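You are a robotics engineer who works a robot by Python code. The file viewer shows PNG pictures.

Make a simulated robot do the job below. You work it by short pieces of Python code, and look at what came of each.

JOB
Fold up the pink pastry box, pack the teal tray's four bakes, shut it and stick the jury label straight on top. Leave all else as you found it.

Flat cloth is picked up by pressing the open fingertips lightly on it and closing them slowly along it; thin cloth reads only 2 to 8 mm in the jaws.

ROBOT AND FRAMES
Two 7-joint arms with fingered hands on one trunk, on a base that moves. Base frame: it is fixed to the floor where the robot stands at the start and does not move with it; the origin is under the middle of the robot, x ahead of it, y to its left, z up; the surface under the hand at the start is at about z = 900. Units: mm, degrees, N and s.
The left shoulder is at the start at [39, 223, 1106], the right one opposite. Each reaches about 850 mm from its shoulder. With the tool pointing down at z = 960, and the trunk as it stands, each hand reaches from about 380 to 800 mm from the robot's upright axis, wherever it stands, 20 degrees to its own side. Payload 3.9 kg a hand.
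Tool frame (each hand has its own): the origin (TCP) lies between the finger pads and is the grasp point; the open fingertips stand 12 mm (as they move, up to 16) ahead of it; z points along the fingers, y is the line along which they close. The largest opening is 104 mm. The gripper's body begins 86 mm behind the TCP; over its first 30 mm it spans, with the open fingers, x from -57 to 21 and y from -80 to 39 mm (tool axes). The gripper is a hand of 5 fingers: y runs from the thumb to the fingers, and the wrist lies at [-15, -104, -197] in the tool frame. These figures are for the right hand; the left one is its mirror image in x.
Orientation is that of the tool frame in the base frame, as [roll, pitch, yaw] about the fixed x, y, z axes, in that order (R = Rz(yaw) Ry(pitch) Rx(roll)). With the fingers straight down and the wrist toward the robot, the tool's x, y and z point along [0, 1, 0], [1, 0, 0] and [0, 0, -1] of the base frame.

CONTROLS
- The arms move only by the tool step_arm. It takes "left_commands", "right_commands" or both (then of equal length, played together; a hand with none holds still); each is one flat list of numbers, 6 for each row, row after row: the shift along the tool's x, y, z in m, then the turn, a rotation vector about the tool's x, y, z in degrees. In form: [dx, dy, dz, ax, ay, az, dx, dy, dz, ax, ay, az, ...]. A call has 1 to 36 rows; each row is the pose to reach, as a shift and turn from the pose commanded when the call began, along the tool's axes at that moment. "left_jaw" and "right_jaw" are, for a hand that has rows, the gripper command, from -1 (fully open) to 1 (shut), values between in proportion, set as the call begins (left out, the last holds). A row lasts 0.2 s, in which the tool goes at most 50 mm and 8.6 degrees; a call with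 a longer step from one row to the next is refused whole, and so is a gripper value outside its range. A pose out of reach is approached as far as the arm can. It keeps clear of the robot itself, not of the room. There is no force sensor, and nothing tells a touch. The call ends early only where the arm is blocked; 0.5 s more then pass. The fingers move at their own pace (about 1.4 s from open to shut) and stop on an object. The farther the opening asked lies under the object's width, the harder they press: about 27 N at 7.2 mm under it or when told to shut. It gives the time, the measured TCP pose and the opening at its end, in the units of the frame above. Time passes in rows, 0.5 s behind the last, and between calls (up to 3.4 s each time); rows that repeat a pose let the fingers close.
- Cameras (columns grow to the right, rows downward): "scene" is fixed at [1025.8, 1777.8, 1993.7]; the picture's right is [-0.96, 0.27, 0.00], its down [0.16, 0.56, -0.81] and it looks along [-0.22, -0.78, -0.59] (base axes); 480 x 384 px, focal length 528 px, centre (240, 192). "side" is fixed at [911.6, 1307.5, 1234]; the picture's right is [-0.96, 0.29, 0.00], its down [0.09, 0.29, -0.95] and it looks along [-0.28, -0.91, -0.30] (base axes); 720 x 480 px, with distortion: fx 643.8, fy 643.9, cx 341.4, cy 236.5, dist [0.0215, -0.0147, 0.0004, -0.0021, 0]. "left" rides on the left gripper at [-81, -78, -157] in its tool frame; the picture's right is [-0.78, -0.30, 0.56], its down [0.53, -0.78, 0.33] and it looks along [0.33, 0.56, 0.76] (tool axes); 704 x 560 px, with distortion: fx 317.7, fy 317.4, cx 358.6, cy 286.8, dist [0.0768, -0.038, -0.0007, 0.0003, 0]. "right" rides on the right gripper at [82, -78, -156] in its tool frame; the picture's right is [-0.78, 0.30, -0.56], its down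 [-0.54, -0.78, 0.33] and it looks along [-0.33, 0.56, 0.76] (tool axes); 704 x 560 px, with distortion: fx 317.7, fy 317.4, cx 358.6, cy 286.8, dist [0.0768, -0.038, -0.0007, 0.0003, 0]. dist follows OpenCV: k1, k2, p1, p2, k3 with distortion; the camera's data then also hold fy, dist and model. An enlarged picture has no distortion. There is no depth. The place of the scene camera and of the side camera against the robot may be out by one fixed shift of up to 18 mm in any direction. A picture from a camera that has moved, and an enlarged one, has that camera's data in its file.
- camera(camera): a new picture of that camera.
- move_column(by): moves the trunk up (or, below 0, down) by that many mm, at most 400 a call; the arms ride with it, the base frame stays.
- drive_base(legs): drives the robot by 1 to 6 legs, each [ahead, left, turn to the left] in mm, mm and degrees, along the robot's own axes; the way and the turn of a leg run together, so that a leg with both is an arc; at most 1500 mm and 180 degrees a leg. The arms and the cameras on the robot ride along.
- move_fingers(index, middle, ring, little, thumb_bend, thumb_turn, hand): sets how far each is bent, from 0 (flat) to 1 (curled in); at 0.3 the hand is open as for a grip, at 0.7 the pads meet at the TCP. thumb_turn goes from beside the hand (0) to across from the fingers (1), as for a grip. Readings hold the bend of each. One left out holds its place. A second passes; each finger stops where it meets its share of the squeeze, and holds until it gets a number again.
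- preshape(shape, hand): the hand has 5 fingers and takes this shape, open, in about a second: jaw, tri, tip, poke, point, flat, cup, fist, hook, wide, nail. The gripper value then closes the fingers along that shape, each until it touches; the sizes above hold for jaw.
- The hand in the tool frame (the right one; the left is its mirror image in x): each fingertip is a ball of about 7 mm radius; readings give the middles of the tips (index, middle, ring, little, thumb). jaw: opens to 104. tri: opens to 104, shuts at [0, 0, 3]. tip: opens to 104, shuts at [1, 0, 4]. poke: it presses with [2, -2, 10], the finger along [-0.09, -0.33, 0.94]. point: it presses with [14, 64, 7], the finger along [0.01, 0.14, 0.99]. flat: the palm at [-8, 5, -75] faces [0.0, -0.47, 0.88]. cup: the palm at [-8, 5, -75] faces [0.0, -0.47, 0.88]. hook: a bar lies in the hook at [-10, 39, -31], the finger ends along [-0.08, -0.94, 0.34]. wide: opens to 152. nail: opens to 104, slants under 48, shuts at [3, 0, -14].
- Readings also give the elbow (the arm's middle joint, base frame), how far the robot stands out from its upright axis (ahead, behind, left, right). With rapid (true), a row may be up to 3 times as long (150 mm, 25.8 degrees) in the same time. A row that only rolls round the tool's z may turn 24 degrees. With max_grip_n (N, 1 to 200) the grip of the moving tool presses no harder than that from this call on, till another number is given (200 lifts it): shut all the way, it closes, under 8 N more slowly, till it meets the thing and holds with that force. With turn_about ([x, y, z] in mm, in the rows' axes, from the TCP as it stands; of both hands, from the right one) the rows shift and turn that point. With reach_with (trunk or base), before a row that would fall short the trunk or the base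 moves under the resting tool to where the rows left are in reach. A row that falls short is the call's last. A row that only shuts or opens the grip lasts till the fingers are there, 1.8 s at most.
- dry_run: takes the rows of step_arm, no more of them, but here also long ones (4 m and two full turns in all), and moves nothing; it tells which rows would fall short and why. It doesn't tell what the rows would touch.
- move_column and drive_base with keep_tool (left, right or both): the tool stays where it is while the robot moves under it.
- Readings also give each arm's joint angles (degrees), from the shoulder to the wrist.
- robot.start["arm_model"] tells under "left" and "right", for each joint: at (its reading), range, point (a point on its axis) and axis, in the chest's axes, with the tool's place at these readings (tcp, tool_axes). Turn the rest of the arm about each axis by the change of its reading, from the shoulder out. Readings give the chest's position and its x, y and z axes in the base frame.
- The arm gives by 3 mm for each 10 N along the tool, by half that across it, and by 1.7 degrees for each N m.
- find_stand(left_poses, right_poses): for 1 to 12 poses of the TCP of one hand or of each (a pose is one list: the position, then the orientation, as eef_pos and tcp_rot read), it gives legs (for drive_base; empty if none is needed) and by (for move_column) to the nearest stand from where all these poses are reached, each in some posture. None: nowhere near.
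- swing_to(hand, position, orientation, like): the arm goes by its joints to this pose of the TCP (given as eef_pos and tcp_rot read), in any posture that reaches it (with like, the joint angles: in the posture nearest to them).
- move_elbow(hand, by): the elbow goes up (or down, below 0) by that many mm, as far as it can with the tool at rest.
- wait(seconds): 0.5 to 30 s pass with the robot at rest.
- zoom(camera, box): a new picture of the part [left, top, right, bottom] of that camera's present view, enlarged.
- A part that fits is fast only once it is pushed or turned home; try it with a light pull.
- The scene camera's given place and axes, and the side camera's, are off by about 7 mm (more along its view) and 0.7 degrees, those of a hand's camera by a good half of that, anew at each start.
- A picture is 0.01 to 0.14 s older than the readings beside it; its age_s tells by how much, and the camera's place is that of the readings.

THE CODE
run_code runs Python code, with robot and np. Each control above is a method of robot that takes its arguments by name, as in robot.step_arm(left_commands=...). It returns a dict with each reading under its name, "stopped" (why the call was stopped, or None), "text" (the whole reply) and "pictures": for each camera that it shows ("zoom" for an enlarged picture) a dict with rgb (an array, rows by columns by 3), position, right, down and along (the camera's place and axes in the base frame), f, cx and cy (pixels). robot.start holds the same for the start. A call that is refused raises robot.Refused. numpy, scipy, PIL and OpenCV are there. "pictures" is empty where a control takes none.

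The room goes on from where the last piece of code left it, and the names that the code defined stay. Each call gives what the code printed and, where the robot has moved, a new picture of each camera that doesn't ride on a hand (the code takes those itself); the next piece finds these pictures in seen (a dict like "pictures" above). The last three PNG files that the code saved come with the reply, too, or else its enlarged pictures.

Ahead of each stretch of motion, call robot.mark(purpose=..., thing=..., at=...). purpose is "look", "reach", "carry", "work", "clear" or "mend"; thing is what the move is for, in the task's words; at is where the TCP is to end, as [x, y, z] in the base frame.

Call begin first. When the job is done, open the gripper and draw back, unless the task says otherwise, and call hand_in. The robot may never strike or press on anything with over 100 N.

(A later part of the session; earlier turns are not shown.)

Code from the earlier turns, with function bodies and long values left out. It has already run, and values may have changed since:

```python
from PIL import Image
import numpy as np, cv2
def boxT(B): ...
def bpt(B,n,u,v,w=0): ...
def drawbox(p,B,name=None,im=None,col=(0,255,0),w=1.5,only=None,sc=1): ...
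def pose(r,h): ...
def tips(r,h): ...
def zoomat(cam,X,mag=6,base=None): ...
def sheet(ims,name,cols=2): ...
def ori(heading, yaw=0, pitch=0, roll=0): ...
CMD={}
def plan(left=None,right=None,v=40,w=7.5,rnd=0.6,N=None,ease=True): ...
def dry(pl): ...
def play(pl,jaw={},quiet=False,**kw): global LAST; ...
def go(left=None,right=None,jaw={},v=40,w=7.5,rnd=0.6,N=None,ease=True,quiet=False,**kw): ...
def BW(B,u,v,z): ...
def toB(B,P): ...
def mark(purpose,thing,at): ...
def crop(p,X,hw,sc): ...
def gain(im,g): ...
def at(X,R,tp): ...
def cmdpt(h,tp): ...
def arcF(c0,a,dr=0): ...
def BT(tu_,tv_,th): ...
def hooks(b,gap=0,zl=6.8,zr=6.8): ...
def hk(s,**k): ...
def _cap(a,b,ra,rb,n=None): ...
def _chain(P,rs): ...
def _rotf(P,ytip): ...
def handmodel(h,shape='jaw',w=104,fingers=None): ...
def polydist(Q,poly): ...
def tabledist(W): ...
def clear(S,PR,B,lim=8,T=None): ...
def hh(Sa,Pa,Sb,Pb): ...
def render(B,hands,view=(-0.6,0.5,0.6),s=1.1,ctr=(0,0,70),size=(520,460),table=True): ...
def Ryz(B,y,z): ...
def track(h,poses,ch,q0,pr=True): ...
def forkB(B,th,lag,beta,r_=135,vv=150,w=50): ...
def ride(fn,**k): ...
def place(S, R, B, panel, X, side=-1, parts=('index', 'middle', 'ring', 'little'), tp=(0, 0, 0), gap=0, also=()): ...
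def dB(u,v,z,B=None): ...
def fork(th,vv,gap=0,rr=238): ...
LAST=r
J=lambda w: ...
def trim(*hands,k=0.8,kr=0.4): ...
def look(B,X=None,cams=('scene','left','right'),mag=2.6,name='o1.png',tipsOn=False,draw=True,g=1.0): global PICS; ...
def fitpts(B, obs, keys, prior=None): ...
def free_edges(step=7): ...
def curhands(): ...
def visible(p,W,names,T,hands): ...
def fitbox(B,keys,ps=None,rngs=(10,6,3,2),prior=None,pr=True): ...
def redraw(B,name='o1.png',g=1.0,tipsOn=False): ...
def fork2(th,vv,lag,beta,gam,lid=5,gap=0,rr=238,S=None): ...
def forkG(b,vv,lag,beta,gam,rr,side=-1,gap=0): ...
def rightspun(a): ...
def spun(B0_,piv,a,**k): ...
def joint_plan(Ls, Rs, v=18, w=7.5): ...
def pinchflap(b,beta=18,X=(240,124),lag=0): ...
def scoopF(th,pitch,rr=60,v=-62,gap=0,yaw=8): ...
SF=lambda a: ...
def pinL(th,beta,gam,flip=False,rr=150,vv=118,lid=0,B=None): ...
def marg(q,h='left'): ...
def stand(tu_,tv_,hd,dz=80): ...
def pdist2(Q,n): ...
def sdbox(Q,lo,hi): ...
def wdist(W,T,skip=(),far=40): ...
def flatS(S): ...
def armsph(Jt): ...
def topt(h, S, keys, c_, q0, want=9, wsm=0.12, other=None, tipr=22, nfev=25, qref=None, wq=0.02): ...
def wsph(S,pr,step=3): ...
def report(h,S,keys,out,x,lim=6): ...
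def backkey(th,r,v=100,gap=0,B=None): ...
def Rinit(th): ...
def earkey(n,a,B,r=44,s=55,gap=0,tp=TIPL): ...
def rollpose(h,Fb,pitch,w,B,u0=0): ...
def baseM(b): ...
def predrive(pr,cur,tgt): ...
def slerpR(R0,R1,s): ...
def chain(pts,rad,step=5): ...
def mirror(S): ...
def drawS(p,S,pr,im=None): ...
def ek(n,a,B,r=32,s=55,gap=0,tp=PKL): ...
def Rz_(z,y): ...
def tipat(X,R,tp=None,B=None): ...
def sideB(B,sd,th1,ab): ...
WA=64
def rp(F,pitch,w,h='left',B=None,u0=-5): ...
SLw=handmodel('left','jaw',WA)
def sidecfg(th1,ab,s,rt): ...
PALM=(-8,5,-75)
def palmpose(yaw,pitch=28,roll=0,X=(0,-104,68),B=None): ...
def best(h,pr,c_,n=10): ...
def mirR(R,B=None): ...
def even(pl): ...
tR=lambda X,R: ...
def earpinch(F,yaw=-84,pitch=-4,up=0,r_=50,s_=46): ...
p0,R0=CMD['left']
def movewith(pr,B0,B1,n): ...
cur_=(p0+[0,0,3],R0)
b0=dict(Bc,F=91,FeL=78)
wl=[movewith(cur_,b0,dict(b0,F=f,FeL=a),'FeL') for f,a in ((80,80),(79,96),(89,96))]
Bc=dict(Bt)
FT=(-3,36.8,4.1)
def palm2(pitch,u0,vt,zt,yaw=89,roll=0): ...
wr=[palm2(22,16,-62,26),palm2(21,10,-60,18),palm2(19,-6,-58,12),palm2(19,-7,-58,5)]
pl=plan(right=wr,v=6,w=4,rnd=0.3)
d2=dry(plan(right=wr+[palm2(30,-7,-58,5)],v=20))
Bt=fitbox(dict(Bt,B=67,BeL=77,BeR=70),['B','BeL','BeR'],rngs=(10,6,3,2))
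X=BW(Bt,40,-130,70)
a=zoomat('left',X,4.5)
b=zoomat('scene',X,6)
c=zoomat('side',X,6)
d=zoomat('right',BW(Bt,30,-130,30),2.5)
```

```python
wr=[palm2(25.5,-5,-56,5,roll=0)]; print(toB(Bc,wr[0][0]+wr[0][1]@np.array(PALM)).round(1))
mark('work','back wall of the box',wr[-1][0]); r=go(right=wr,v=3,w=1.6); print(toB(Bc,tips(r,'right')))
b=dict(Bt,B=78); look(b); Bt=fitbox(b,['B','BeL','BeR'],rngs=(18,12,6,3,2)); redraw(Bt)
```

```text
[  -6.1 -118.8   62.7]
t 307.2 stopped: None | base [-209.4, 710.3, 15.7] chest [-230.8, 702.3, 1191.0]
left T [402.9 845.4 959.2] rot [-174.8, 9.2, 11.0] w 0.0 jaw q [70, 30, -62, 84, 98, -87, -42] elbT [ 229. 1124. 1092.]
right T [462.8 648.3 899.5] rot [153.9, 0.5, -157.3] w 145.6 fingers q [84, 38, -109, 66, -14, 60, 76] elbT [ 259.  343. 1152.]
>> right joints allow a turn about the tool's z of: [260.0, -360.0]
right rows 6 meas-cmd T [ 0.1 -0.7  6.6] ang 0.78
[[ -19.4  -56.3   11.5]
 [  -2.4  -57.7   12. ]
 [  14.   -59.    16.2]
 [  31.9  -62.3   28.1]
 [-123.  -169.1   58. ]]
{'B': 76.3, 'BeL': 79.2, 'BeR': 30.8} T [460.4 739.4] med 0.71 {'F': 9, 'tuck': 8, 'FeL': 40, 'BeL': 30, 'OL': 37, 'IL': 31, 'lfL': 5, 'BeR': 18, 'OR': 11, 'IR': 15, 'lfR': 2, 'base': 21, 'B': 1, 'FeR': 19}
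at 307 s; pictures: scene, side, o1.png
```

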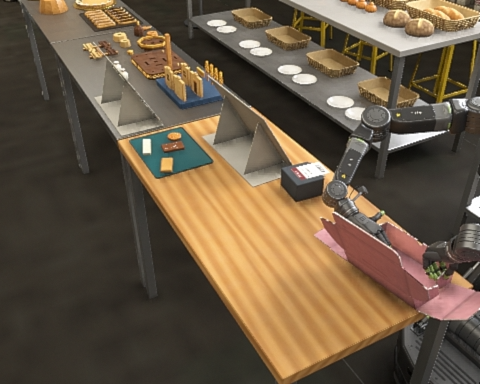

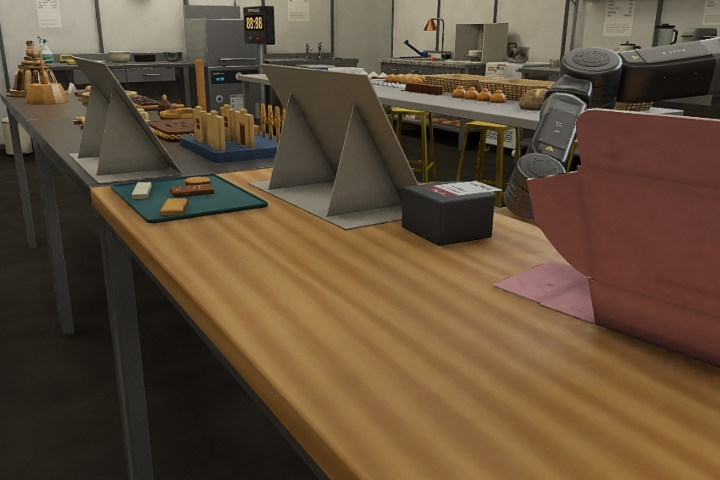

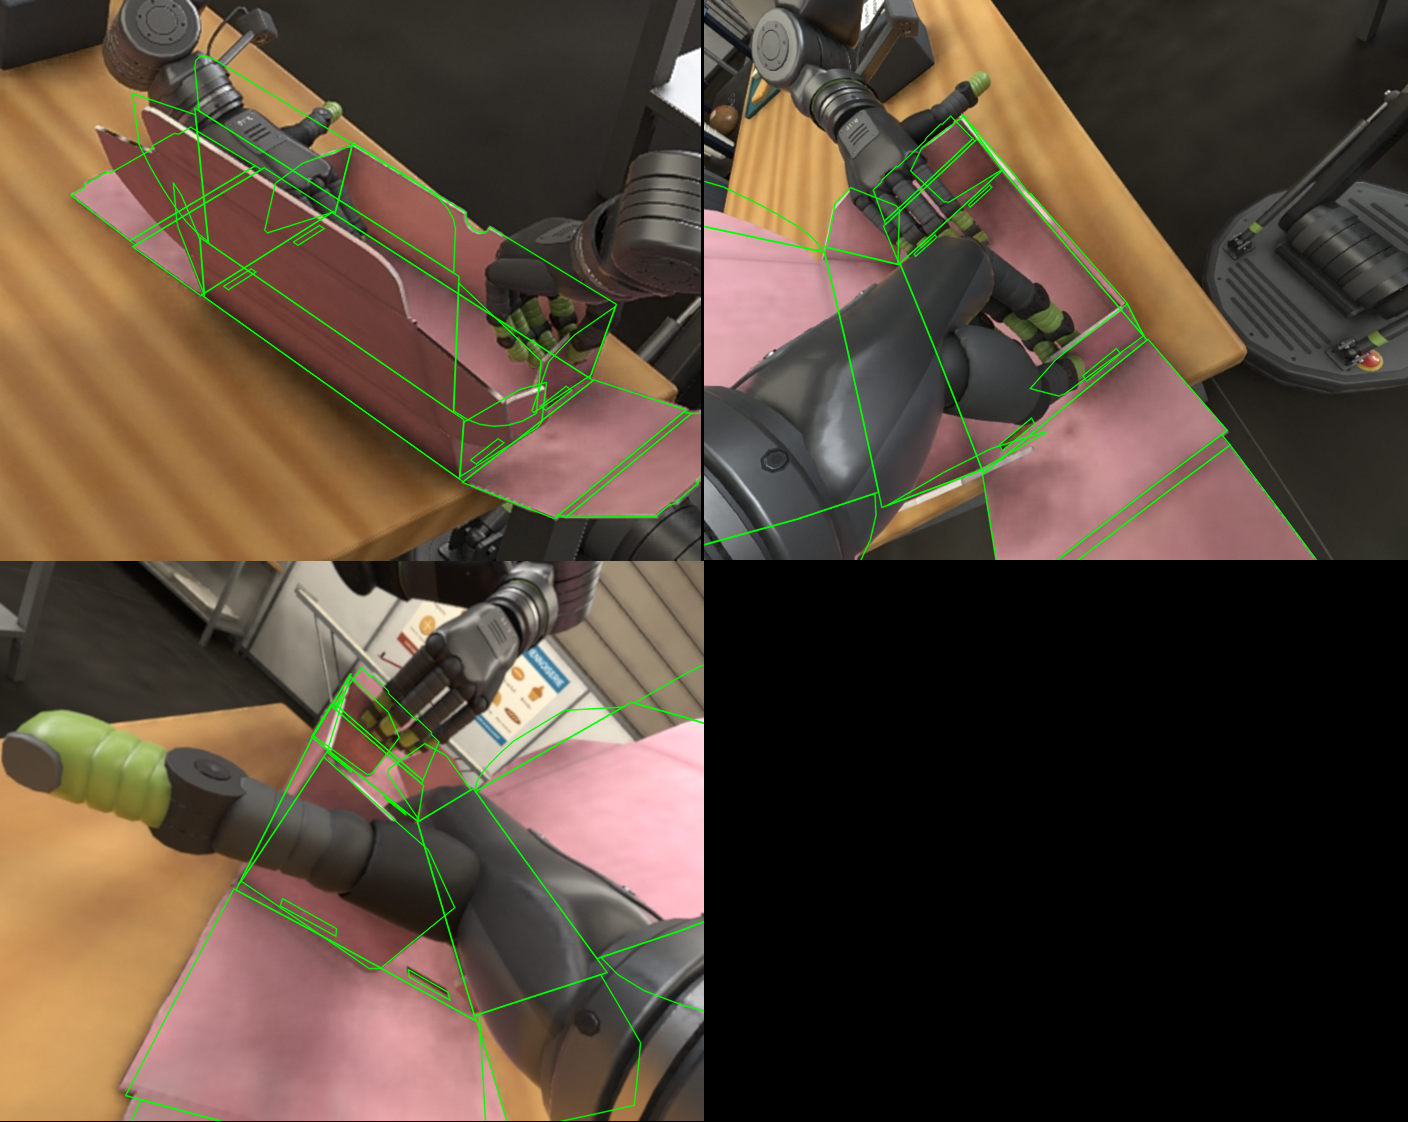

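```python
Bt=fitbox(dict(Bt,B=65,BeL=76,BeR=76),['B','BeL','BeR'],rngs=(8,5,3,2))
X=BW(Bt,40,-130,70); a=zoomat('left',X,4.5); b=zoomat('scene',X,6); d=zoomat('right',BW(Bt,10,-130,40),2.0)
sheet([drawbox(a,Bt,im=np.ascontiguousarray(gain(a['rgb'],1.3)),only=('BeR',),w=0),cv2.resize(gain(b['rgb'],1.3),(704,560)),drawbox(d,Bt,im=np.ascontiguousarray(gain(d['rgb'],1.6)),only=('BeR',),w=0)],'o1.png',2)
pr=pose(LAST,'right')
for X in [(79.4+55,-194.4),(79.4+67.4,-169.8)]:
    W=bpt(Bt,'BeR',*X); l=pr[1].T@(W-pr[0]); print(toB(Bt,W).round(1),'tool x,a,n',l[0].round(1),(l@[0,.88,.47]).round(1),(l@[0,-.47,.88]).round(1))
```

```text
{'B': 65.4, 'BeL': 74.9, 'BeR': 70.9} T [460.4 739.4] med 0.7 {'F': 21, 'lid': 5, 'tuck': 42, 'FeL': 41, 'BeL': 31, 'OL': 37, 'IL': 31, 'lfL': 35, 'FeR': 22, 'OR': 17, 'IR': 16, 'lfR': 32, 'base': 22, 'B': 1, 'BeR': 9}
[  38.4 -144.3   80.8] tool x,a,n -53.5 -56.4 -78.7
[  64.7 -136.3   82.4] tool x,a,n -79.7 -48.2 -80.4
at 307 s; pictures: o1.png
```

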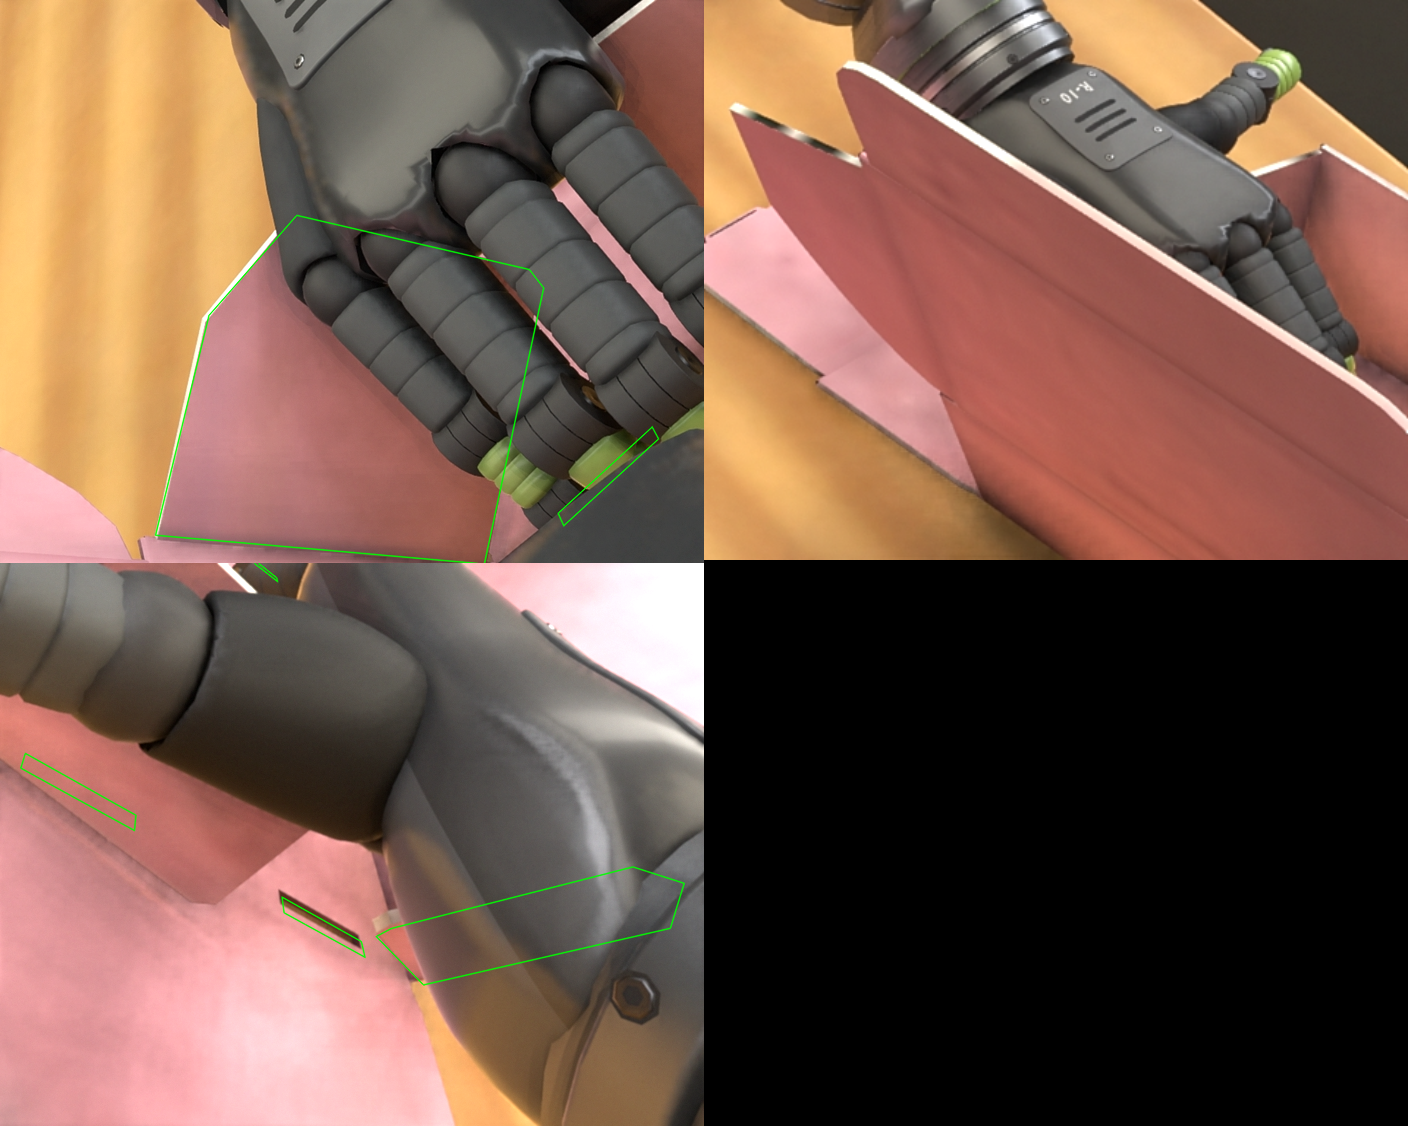

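```python
Bc=dict(Bt); wr=[(*palm2(23,-6,-60,22),9),(*palm2(23,-4,-62,36),9),(*palm2(23,27,-64,36),12),(*palm2(24,27,-62,24),6),(*palm2(25,22,-59,14),5)]
for p in wr: print(toB(Bc,p[0]+p[1]@np.array(PALM)).round(1))
mark('mend','back right ear of the box',wr[-1][0]); r=go(right=wr,w=3,rnd=0.3); print(toB(Bc,tips(r,'right')))
b=dict(Bt,B=78); look(b)
```

```text
[  -7.1 -120.3   82.4]
[  -5.1 -122.3   96.4]
[  25.9 -124.3   96.4]
[  25.9 -123.3   83.3]
[  20.9 -121.3   72.2]
t 310.1 stopped: None | base [-209.5, 710.2, 15.7] chest [-230.7, 702.6, 1191.0]
left T [402.5 845.4 959.1] rot [-174.8, 9.2, 11.1] w 0.0 jaw q [70, 30, -62, 84, 98, -87, -42] elbT [ 229. 1124. 1092.]
right T [491.2 648.5 906.4] rot [155.1, 0.6, -158.0] w 145.6 fingers q [85, 34, -108, 58, -15, 64, 77] elbT [ 271.  364. 1154.]
>> right joints allow a turn about the tool's z of: [80.0, -50.0]
right rows 13 meas-cmd T [ 0.9 -0.7  4.2] ang 0.66
[[   8.6  -59.3   17.6]
 [  26.   -58.9   18.5]
 [  42.   -62.1   22.4]
 [  59.8  -65.2   34.4]
 [ -94.7 -172.4   67.1]]
at 310 s; pictures: scene, side, o1.png
```

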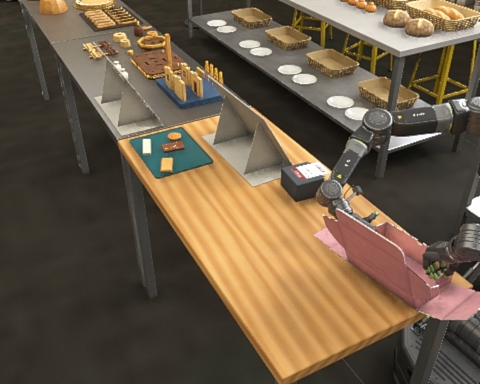

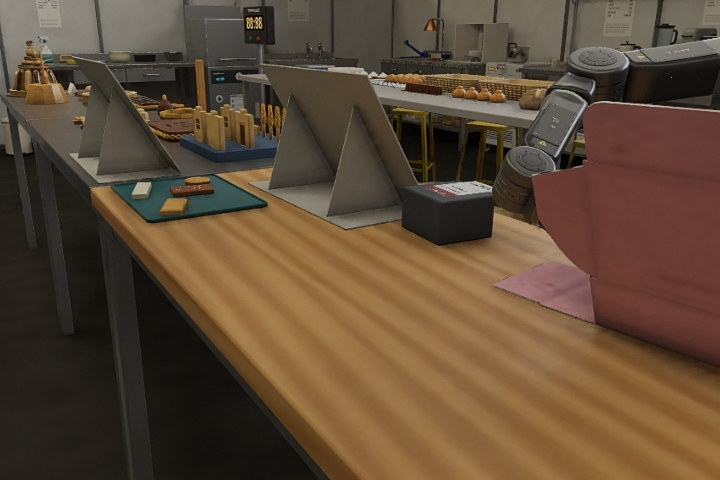

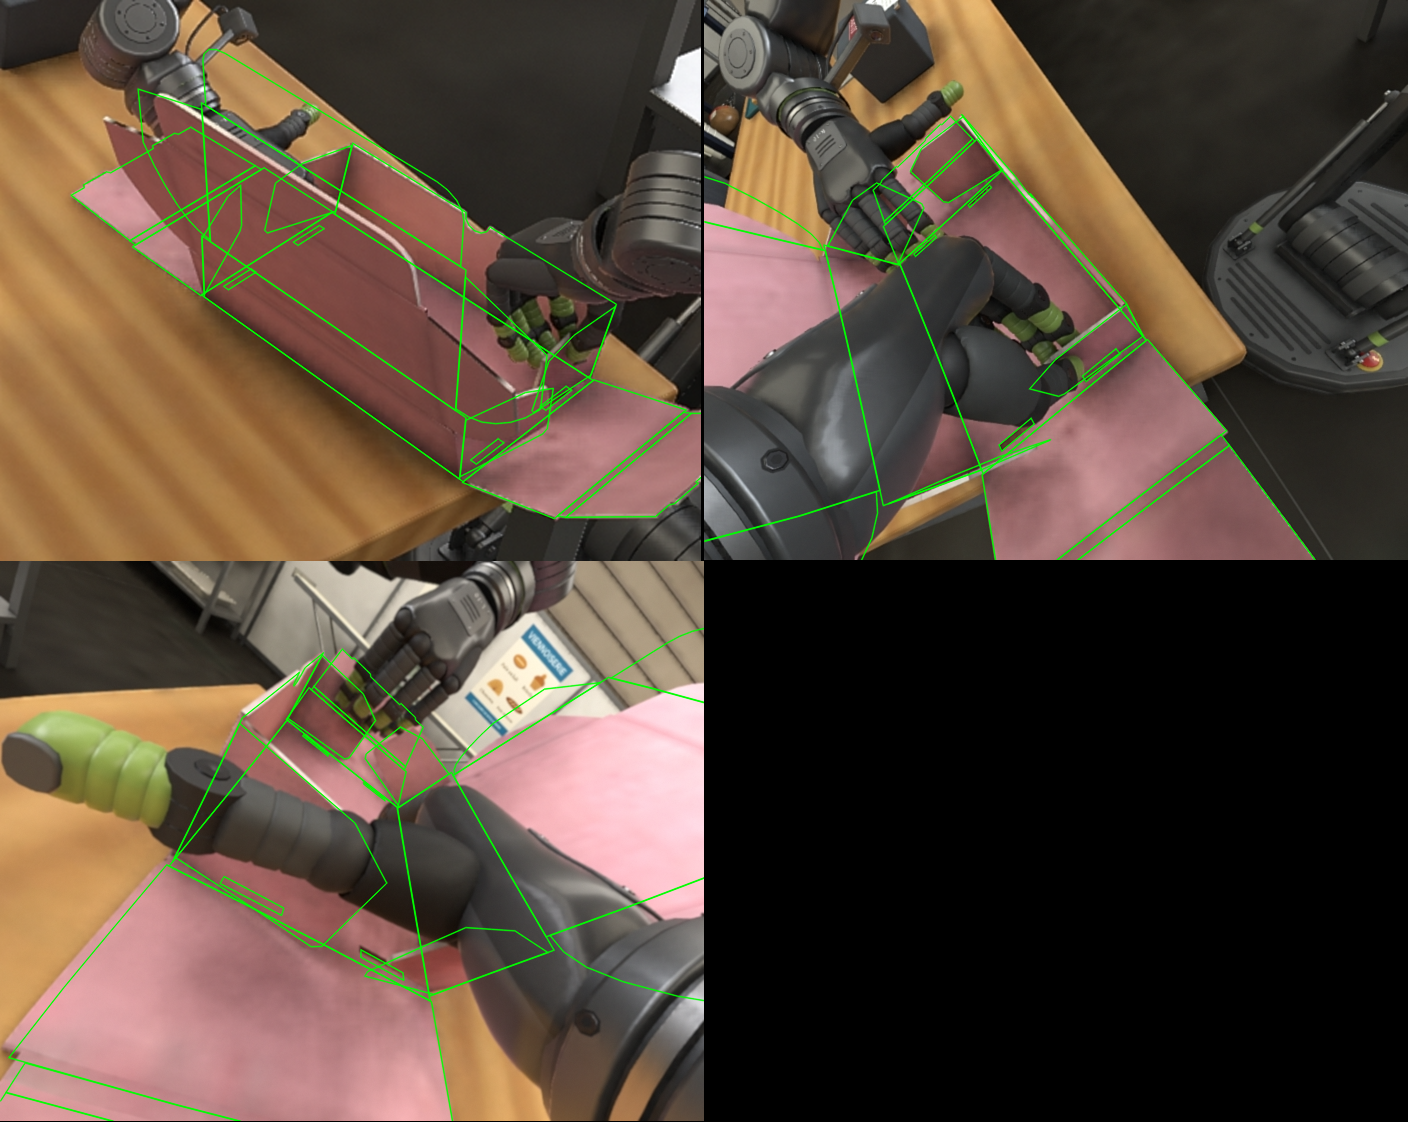

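```python
Bt=fitbox(dict(Bt,B=70),['B'],rngs=(8,5,3,2))
wr=[(*palm2(25,11,-58,13),5),(*palm2(26.5,1,-56,10.5),5)]
for p in wr: print(toB(Bc,p[0]+p[1]@np.array(PALM)).round(1))
mark('work','back wall of the box',wr[-1][0]); r=go(right=wr,w=3,rnd=0.3); print(toB(Bc,tips(r,'right')))
b=dict(Bt,B=80); look(b)
```

```text
{'B': 68.1} T [460.4 739.4] med 0.7 {'F': 31, 'lid': 4, 'tuck': 42, 'FeL': 37, 'BeL': 32, 'OL': 37, 'IL': 32, 'lfL': 38, 'FeR': 44, 'OR': 15, 'IR': 30, 'lfR': 32, 'base': 24, 'B': 2, 'BeR': 4}
[   9.9 -120.3   71.2]
[  -0.1 -119.8   67.1]
t 311.8 stopped: None | base [-209.4, 710.3, 15.7] chest [-232.0, 702.3, 1193.6]
left T [403.  845.6 958.8] rot [-174.9, 9.3, 11.0] w 0.0 jaw q [70, 30, -62, 84, 98, -87, -42] elbT [ 229. 1126. 1096.]
right T [468.6 648.6 898.6] rot [153.7, 0.1, -157.9] w 145.6 fingers q [84, 37, -109, 65, -14, 61, 76] elbT [ 263.  347. 1152.]
>> right joints allow a turn about the tool's z of: [260.0, -360.0]
right rows 6 meas-cmd T [-0.4 -0.2  0.9] ang 0.27
[[ -13.6  -55.5   10.7]
 [   3.8  -55.1   11.5]
 [  19.9  -58.3   15.2]
 [  37.8  -61.7   27. ]
 [-116.3 -170.    58.2]]
at 312 s; pictures: scene, side, o1.png
```

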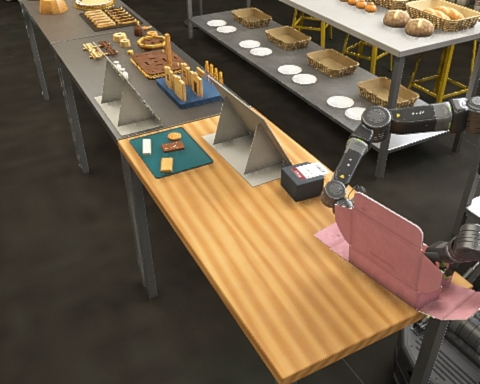

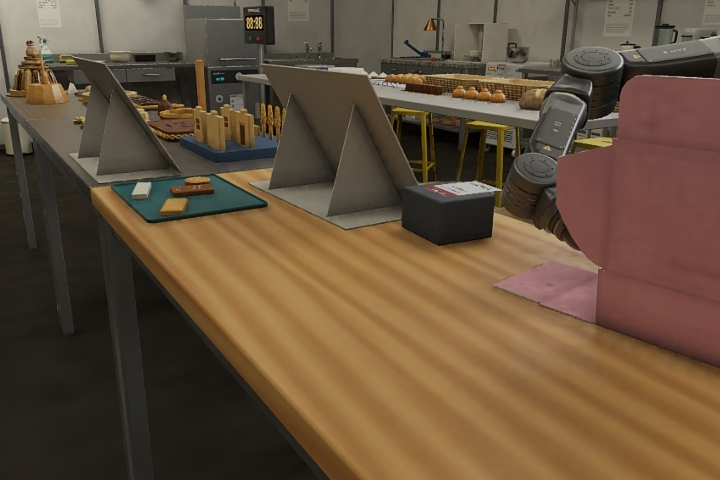

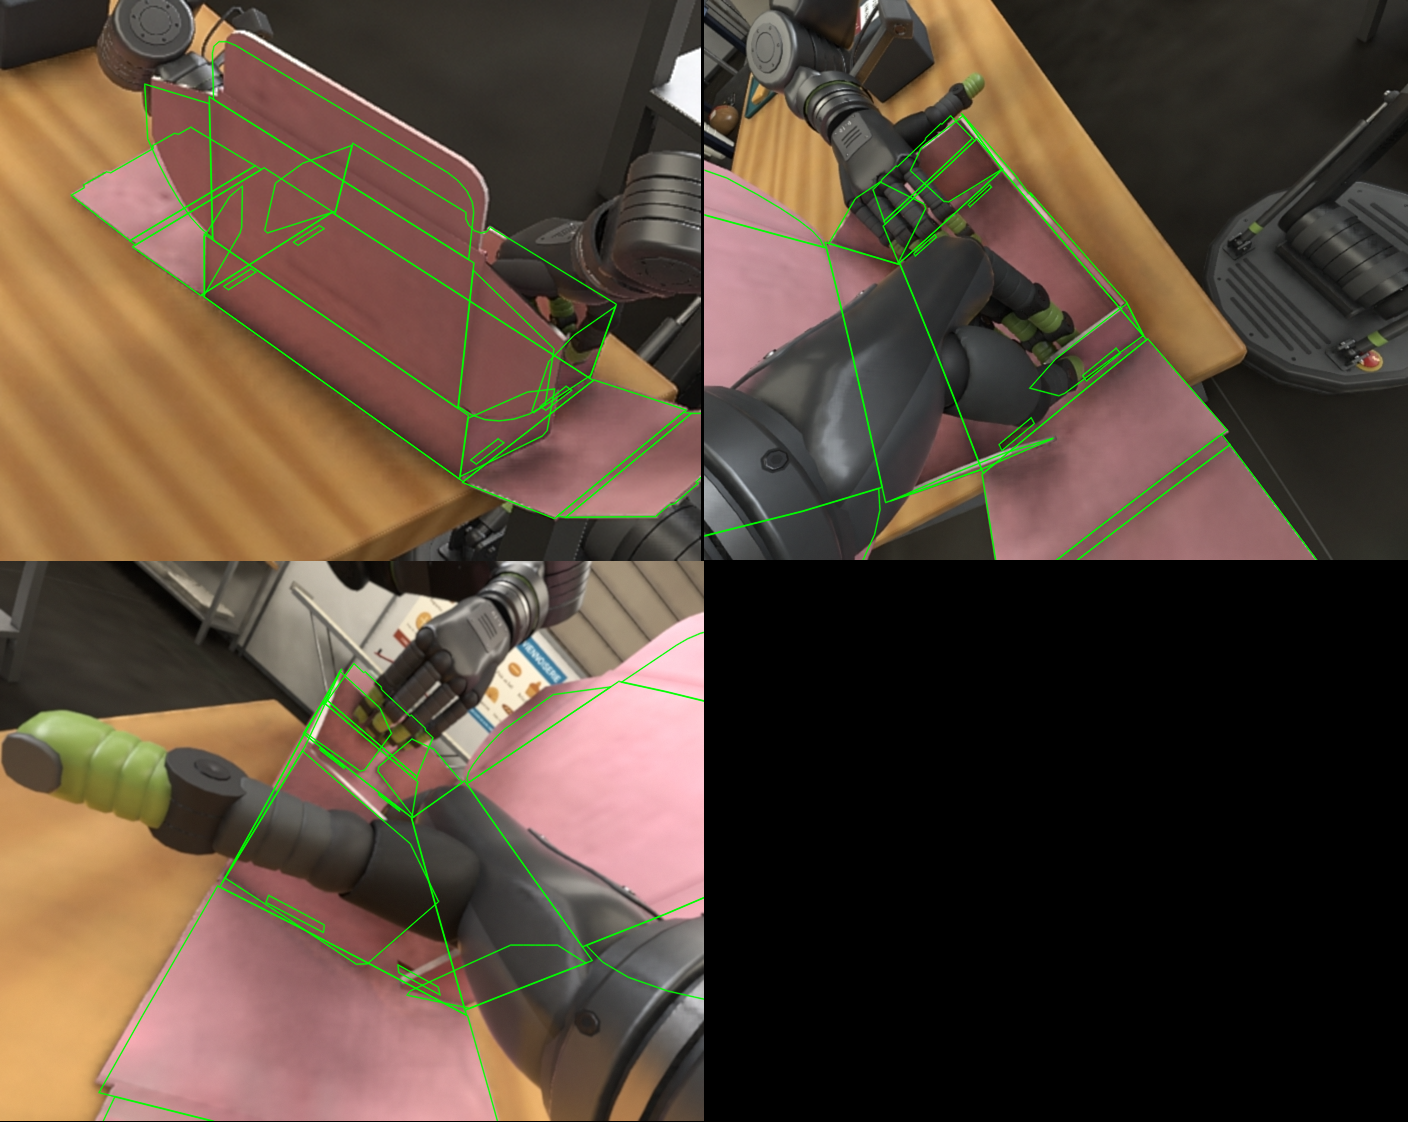

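```python
Bt=fitbox(dict(Bt,B=83),['x','y','th','B','BeL','OL','TL','IL'],rngs=(8,5,3,2)); Bc=dict(Bt)
l0=CMD['left']; wl=[(l0[0]+[0,0,45],l0[1],16),rp((150,165),18,WA),rp((270,140),42,WA),rp((305,62),57,WA),(*rp((262,40),61,WA),20)]
pl=plan(left=wl,v=32,rnd=0.5); pl['left']=[l0,l0]+pl['left']; n=len(pl['left']); pr=palm2(26.5,0,-56,5); pl['right']=[(CMD['right'][0]*0.5+pr[0]*0.5,pr[1])]+[pr]*(n-1)
print([(i,clear(SLw,p,Bc,5)) for i,p in enumerate(pl['left']) if i>1]); d=dry(pl)
```

```text
{'x': 282.4, 'y': 823.9, 'th': 23.5, 'B': 83.1, 'BeL': 74.9, 'OL': 18.7, 'TL': -2.3, 'IL': 25.8} T [460.5 739.3] med 0.53 {'F': 9, 'B': 4, 'lid': 5, 'tuck': 42, 'FeL': 33, 'BeL': 29, 'OL': 37, 'IL': 32, 'lfL': 41, 'OR': 16, 'IR': 23, 'lfR': 35, 'base': 20, 'FeR': 20, 'BeR': 5}
[(2, {}), (3, {}), (4, {}), (5, {}), (6, {}), (7, {}), (8, {}), (9, {}), (10, {}), (11, {}), (12, {}), (13, {}), (14, {}), (15, {}), (16, {}), (17, {}), (18, {}), (19, {})]
DRY every row is in reach
left fingertips at the last pose, as now bent (base frame): [[151.0, 1070.0, 910.0], [166.0, 1077.0, 908.0], [180.0, 1088.0, 909.0], [189.0, 1103.0, 916.0], [153.0, 1080.0, 900.0]]
right fingertips at the last pose, as now bent (base frame): [[292.0, 767.0, 906.0], [307.0, 774.0, 906.0], [323.0, 778.0, 909.0], [341.0, 782.0, 921.0], [243.0, 621.0, 952.0]]
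at 312 s; pictures: scene, side
```

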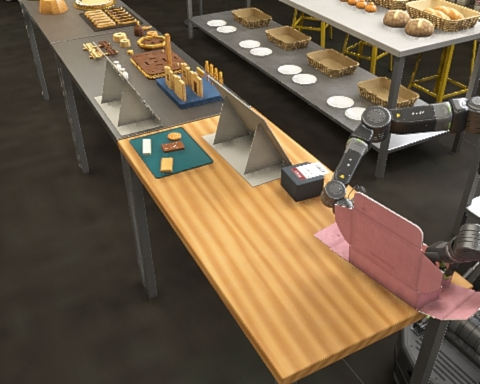

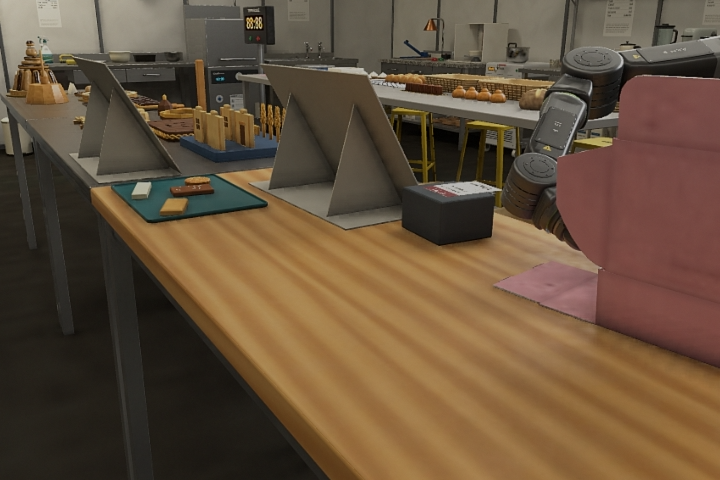

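```python
mark('reach','left side wall of the box',wl[-1][0]); r=play(pl,jaw={'left':J(WA)},max_grip_n=200); print(toB(Bc,tips(r,'right')))
b=dict(Bc,F=82,FeL=85); look(b); Bt=fitbox(b,['B','F','FeL','BeL','OL'],rngs=(12,8,5,3,2)); redraw(Bt)
```

```text
t 317.2 stopped: None | base [-209.4, 710.3, 15.7] chest [-234.1, 702.9, 1190.4]
left T [ 392.5 1015.9  909.7] rot [119.2, 0.1, 23.7] w 64.7 jaw q [27, 41, -19, 62, 143, -89, -98] elbT [  72. 1180.  970.]
right T [467.  649.3 896.7] rot [153.1, 0.4, -157.7] w 145.3 fingers q [84, 37, -109, 64, -13, 62, 75] elbT [ 262.  348. 1146.]
>> left joints allow a turn about the tool's z of: [80.0, -90.0]
>> right joints allow a turn about the tool's z of: [260.0, -360.0]
left rows 20 meas-cmd T [-0.5 -0.1  1.9] ang 0.31
right rows 20 meas-cmd T [-1.5  0.8  4.5] ang 0.6
[[ -15.5  -54.5    9.2]
 [   2.6  -56.4   12. ]
 [  17.9  -57.4   13.8]
 [  35.7  -61.    25.6]
 [-118.6 -169.5   54.9]]
{'B': 87.2, 'F': 76.1, 'FeL': 83.0, 'BeL': 73.8, 'OL': 18.7} T [460.5 739.3] med 1.09 {'F': 15, 'B': 3, 'lid': 6, 'tuck': 72, 'FeL': 49, 'BeL': 25, 'OL': 35, 'IL': 44, 'lfL': 49, 'OR': 26, 'IR': 23, 'lfR': 34, 'FeR': 11, 'base': 1}
at 317 s; pictures: scene, side, o1.png
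```

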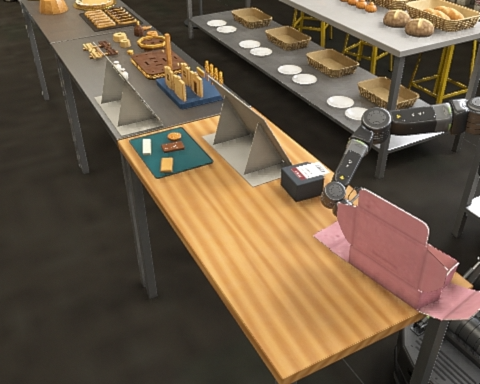

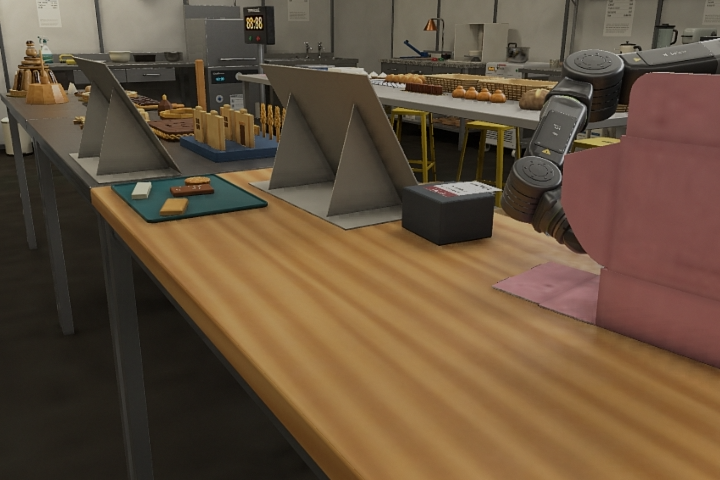

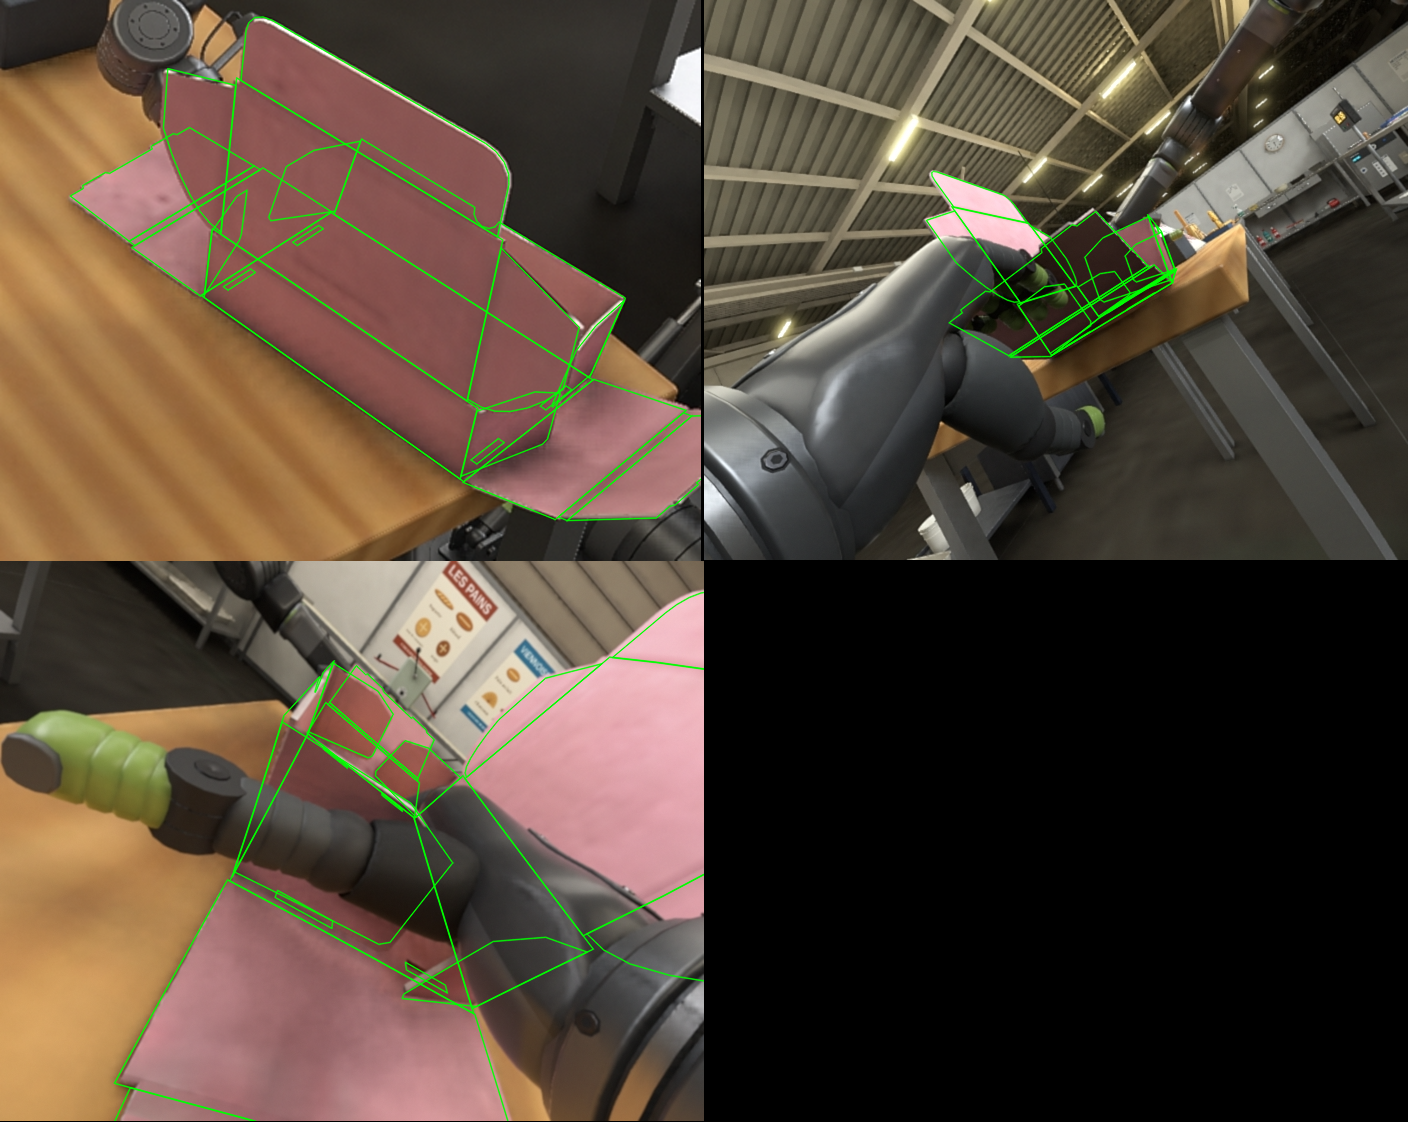

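```python
Bc=dict(Bt); trim('left')
wl=[(*rp((240,52),62,WA),11),(*rp((222,76),64,WA),11),(*rp((186,103),67,WA),13),(*rp((148,122),68,WA),13)]
pl=plan(left=wl,rnd=0.4); n=len(pl['left']); up=palm2(23.3,0,-56,5); dn=palm2(27,0,-56,5); r0=CMD['right']
mix=lambda a,b,s:(a[0]+(b[0]-a[0])*s,slerpR(a[1],b[1],s))
pl['right']=[mix(r0,up,.5)]+[up]*(n-3)+[mix(up,dn,.33),mix(up,dn,.66),dn]; pl=even(pl); d=dry(pl)
if 'every row' in d['text']:
    mark('work','left side wall of the box',wl[-1][0]); r=play(pl); print(toB(Bc,tips(r,'right')))
    b=dict(Bc,OL=80,TL=0,IL=20,BeL=87,FeL=87); look(b); Bt=fitbox(b,['x','y','th','B','F','FeL','BeL','OL','IL'],rngs=(12,8,5,3,2)); redraw(Bt)
```

```text
DRY every row is in reach
left fingertips at the last pose, as now bent (base frame): [[204.0, 950.0, 1022.0], [219.0, 957.0, 1022.0], [233.0, 967.0, 1024.0], [242.0, 982.0, 1029.0], [197.0, 980.0, 949.0]]
right fingertips at the last pose, as now bent (base frame): [[292.0, 767.0, 906.0], [308.0, 773.0, 908.0], [323.0, 778.0, 909.0], [341.0, 782.0, 921.0], [243.0, 621.0, 951.0]]
t 320.8 stopped: None | base [-209.5, 710.2, 15.7] chest [-234.4, 702.6, 1190.6]
left T [413.2 899.5 988.2] rot [111.9, 0.0, 23.5] w 65.4 jaw q [26, 32, -17, 80, 140, -72, -87] elbT [  83. 1139.  944.]
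right T [467.6 649.9 897.4] rot [152.9, 0.9, -157.8] w 144.8 fingers q [84, 37, -108, 64, -13, 61, 75] elbT [ 259.  347. 1149.]
>> left joints allow a turn about the tool's z of: [110.0, -70.0]
>> right joints allow a turn about the tool's z of: [260.0, -360.0]
left rows 15 meas-cmd T [-1.3 -0.4  0.9] ang 0.1
right rows 15 meas-cmd T [-1.   1.2  5.5] ang 0.95
[[ -14.9  -54.1    9.9]
 [   1.8  -54.8   10.2]
 [  18.4  -57.1   14.8]
 [  36.2  -60.7   26.8]
 [-118.6 -169.    54.4]]
{'x': 282.6, 'y': 823.1, 'th': 24.5, 'B': 83.2, 'F': 75.3, 'FeL': 112.0, 'BeL': 81.2, 'OL': 72.9, 'IL': 29.6} T [460.5 738.4] med 0.62 {'F': 12, 'lid': 5, 'tuck': 44, 'BeL': 25, 'IL': 64, 'lfL': 47, 'OR': 16, 'IR': 22, 'lfR': 25, 'FeL': 27, 'OL': 3, 'FeR': 15}
at 321 s; pictures: scene, side, o1.png
```

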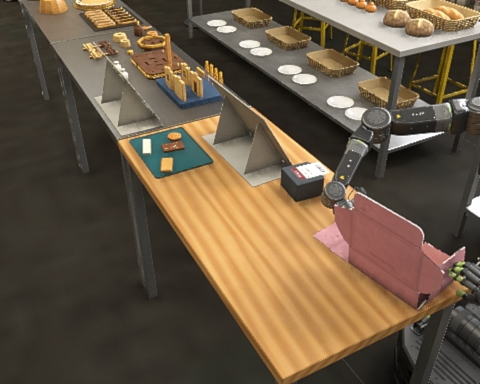

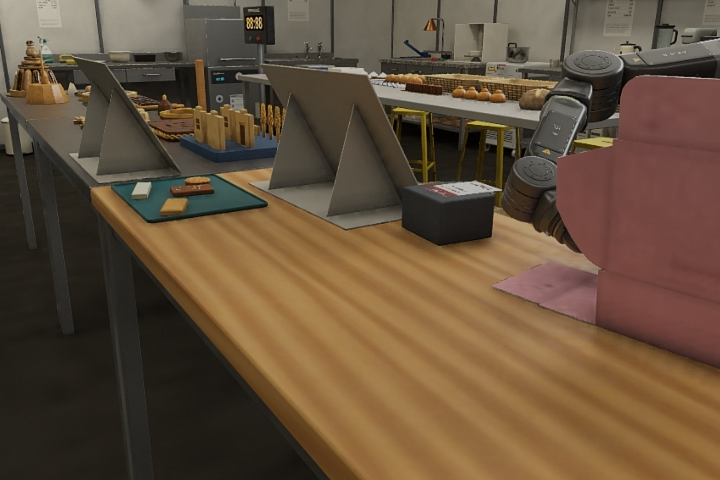

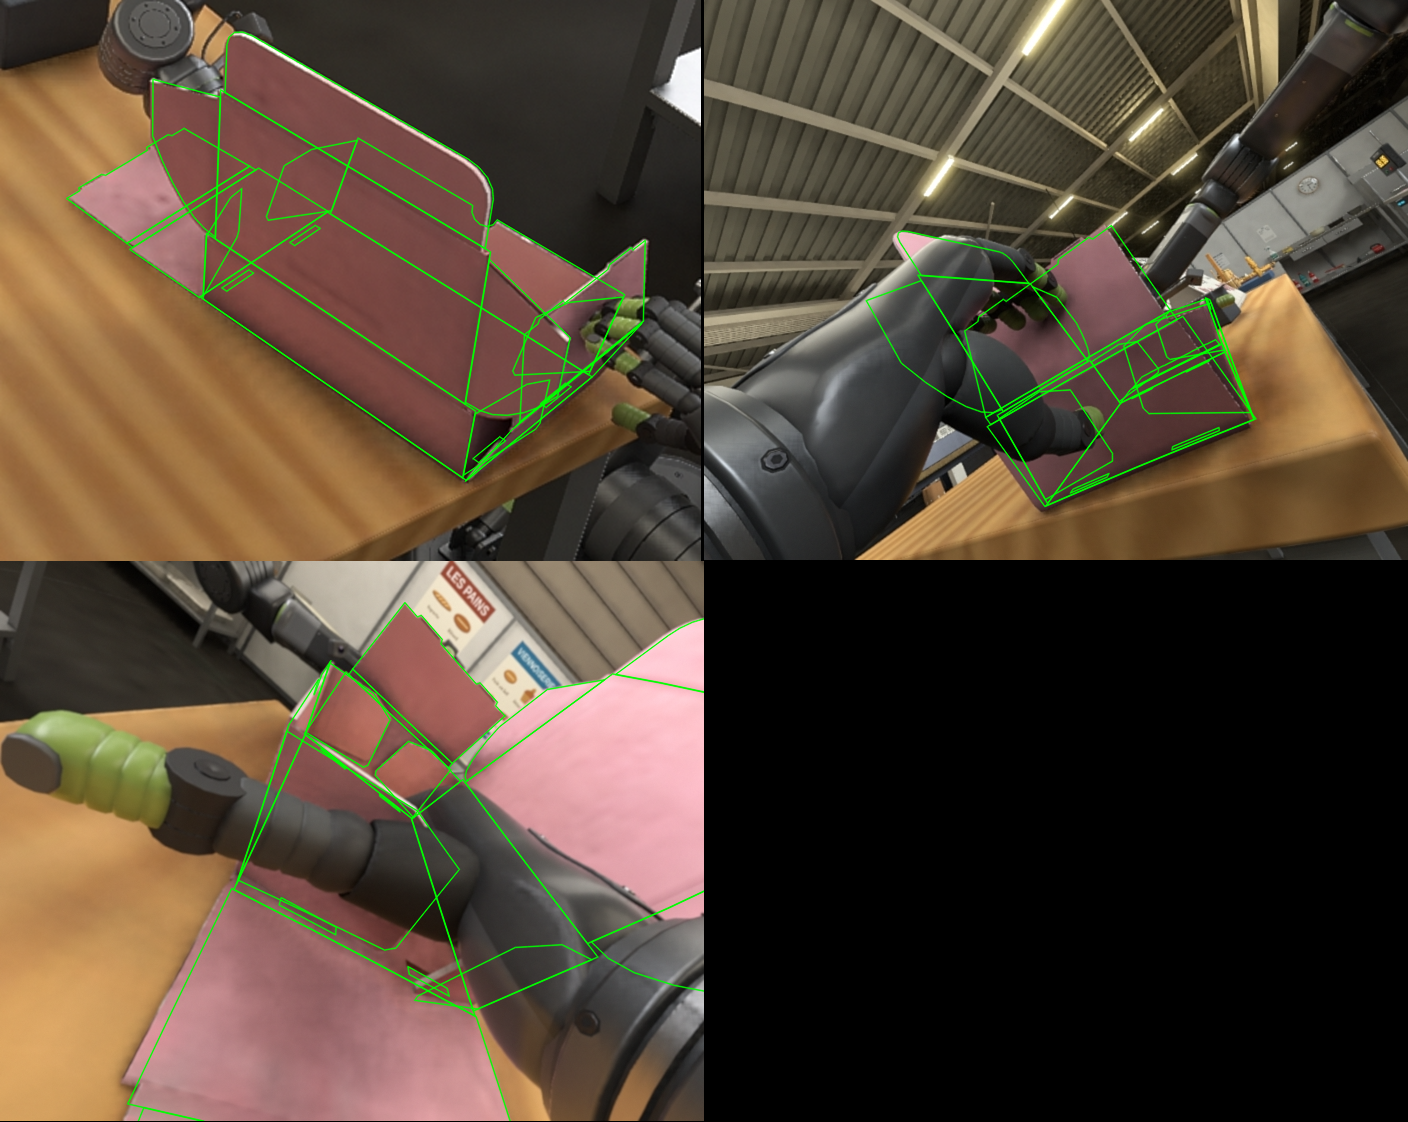

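```python
Bc=dict(Bt,FeL=86); mark('work','front wall of the box',CMD['right'][0])
r=robot.move_fingers(hand='right',thumb_bend=0.5)
pr=palm2(28.6,0,-55,5); pr=(pr[0],pr[1]); r=go(right=[pr],v=1.0,w=0.5); print(r['right_bend'],toB(Bc,tips(r,'right')))
b=dict(Bc,F=84,B=87); look(b); Bt=fitbox(b,['B','F'],rngs=(12,8,5,3,2)); redraw(Bt)
p=zoomat('right',BW(Bt,0,115,55),3.2); Image.fromarray(gain(p['rgb'],1.4)).save('o2.png')
```

```text
t 324.1 stopped: None | base [-209.4, 710.3, 15.7] chest [-232.0, 701.8, 1190.5]
left T [413.2 899.3 988.3] rot [111.8, 0.0, 23.5] w 65.0 jaw q [26, 32, -17, 80, 140, -72, -87] elbT [  83. 1139.  944.]
right T [469.1 648.5 896.2] rot [151.9, 1.0, -157.1] w 114.6 fingers q [83, 36, -108, 62, -13, 63, 74] elbT [ 261.  348. 1145.]
>> right joints allow a turn about the tool's z of: [260.0, -360.0]
right rows 6 meas-cmd T [-0.7 -0.8  5.2] ang 1.26
[0.47, 0.47, 0.47, 0.47, 0.4, 0.08] [[ -14.9  -54.9    9.3]
 [   2.1  -55.4   10.2]
 [  18.4  -58.1   14.2]
 [  36.1  -62.    26.2]
 [-112.8 -126.2   59.8]]
{'B': 85.7, 'F': 77.2} T [460.5 738.4] med 0.93 {'F': 12, 'B': 3, 'lid': 4, 'tuck': 39, 'BeL': 25, 'IL': 65, 'lfL': 42, 'OR': 22, 'IR': 23, 'lfR': 25, 'FeL': 23, 'OL': 4, 'FeR': 10}
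at 324 s; pictures: scene, side, o1.png, o2.png
```

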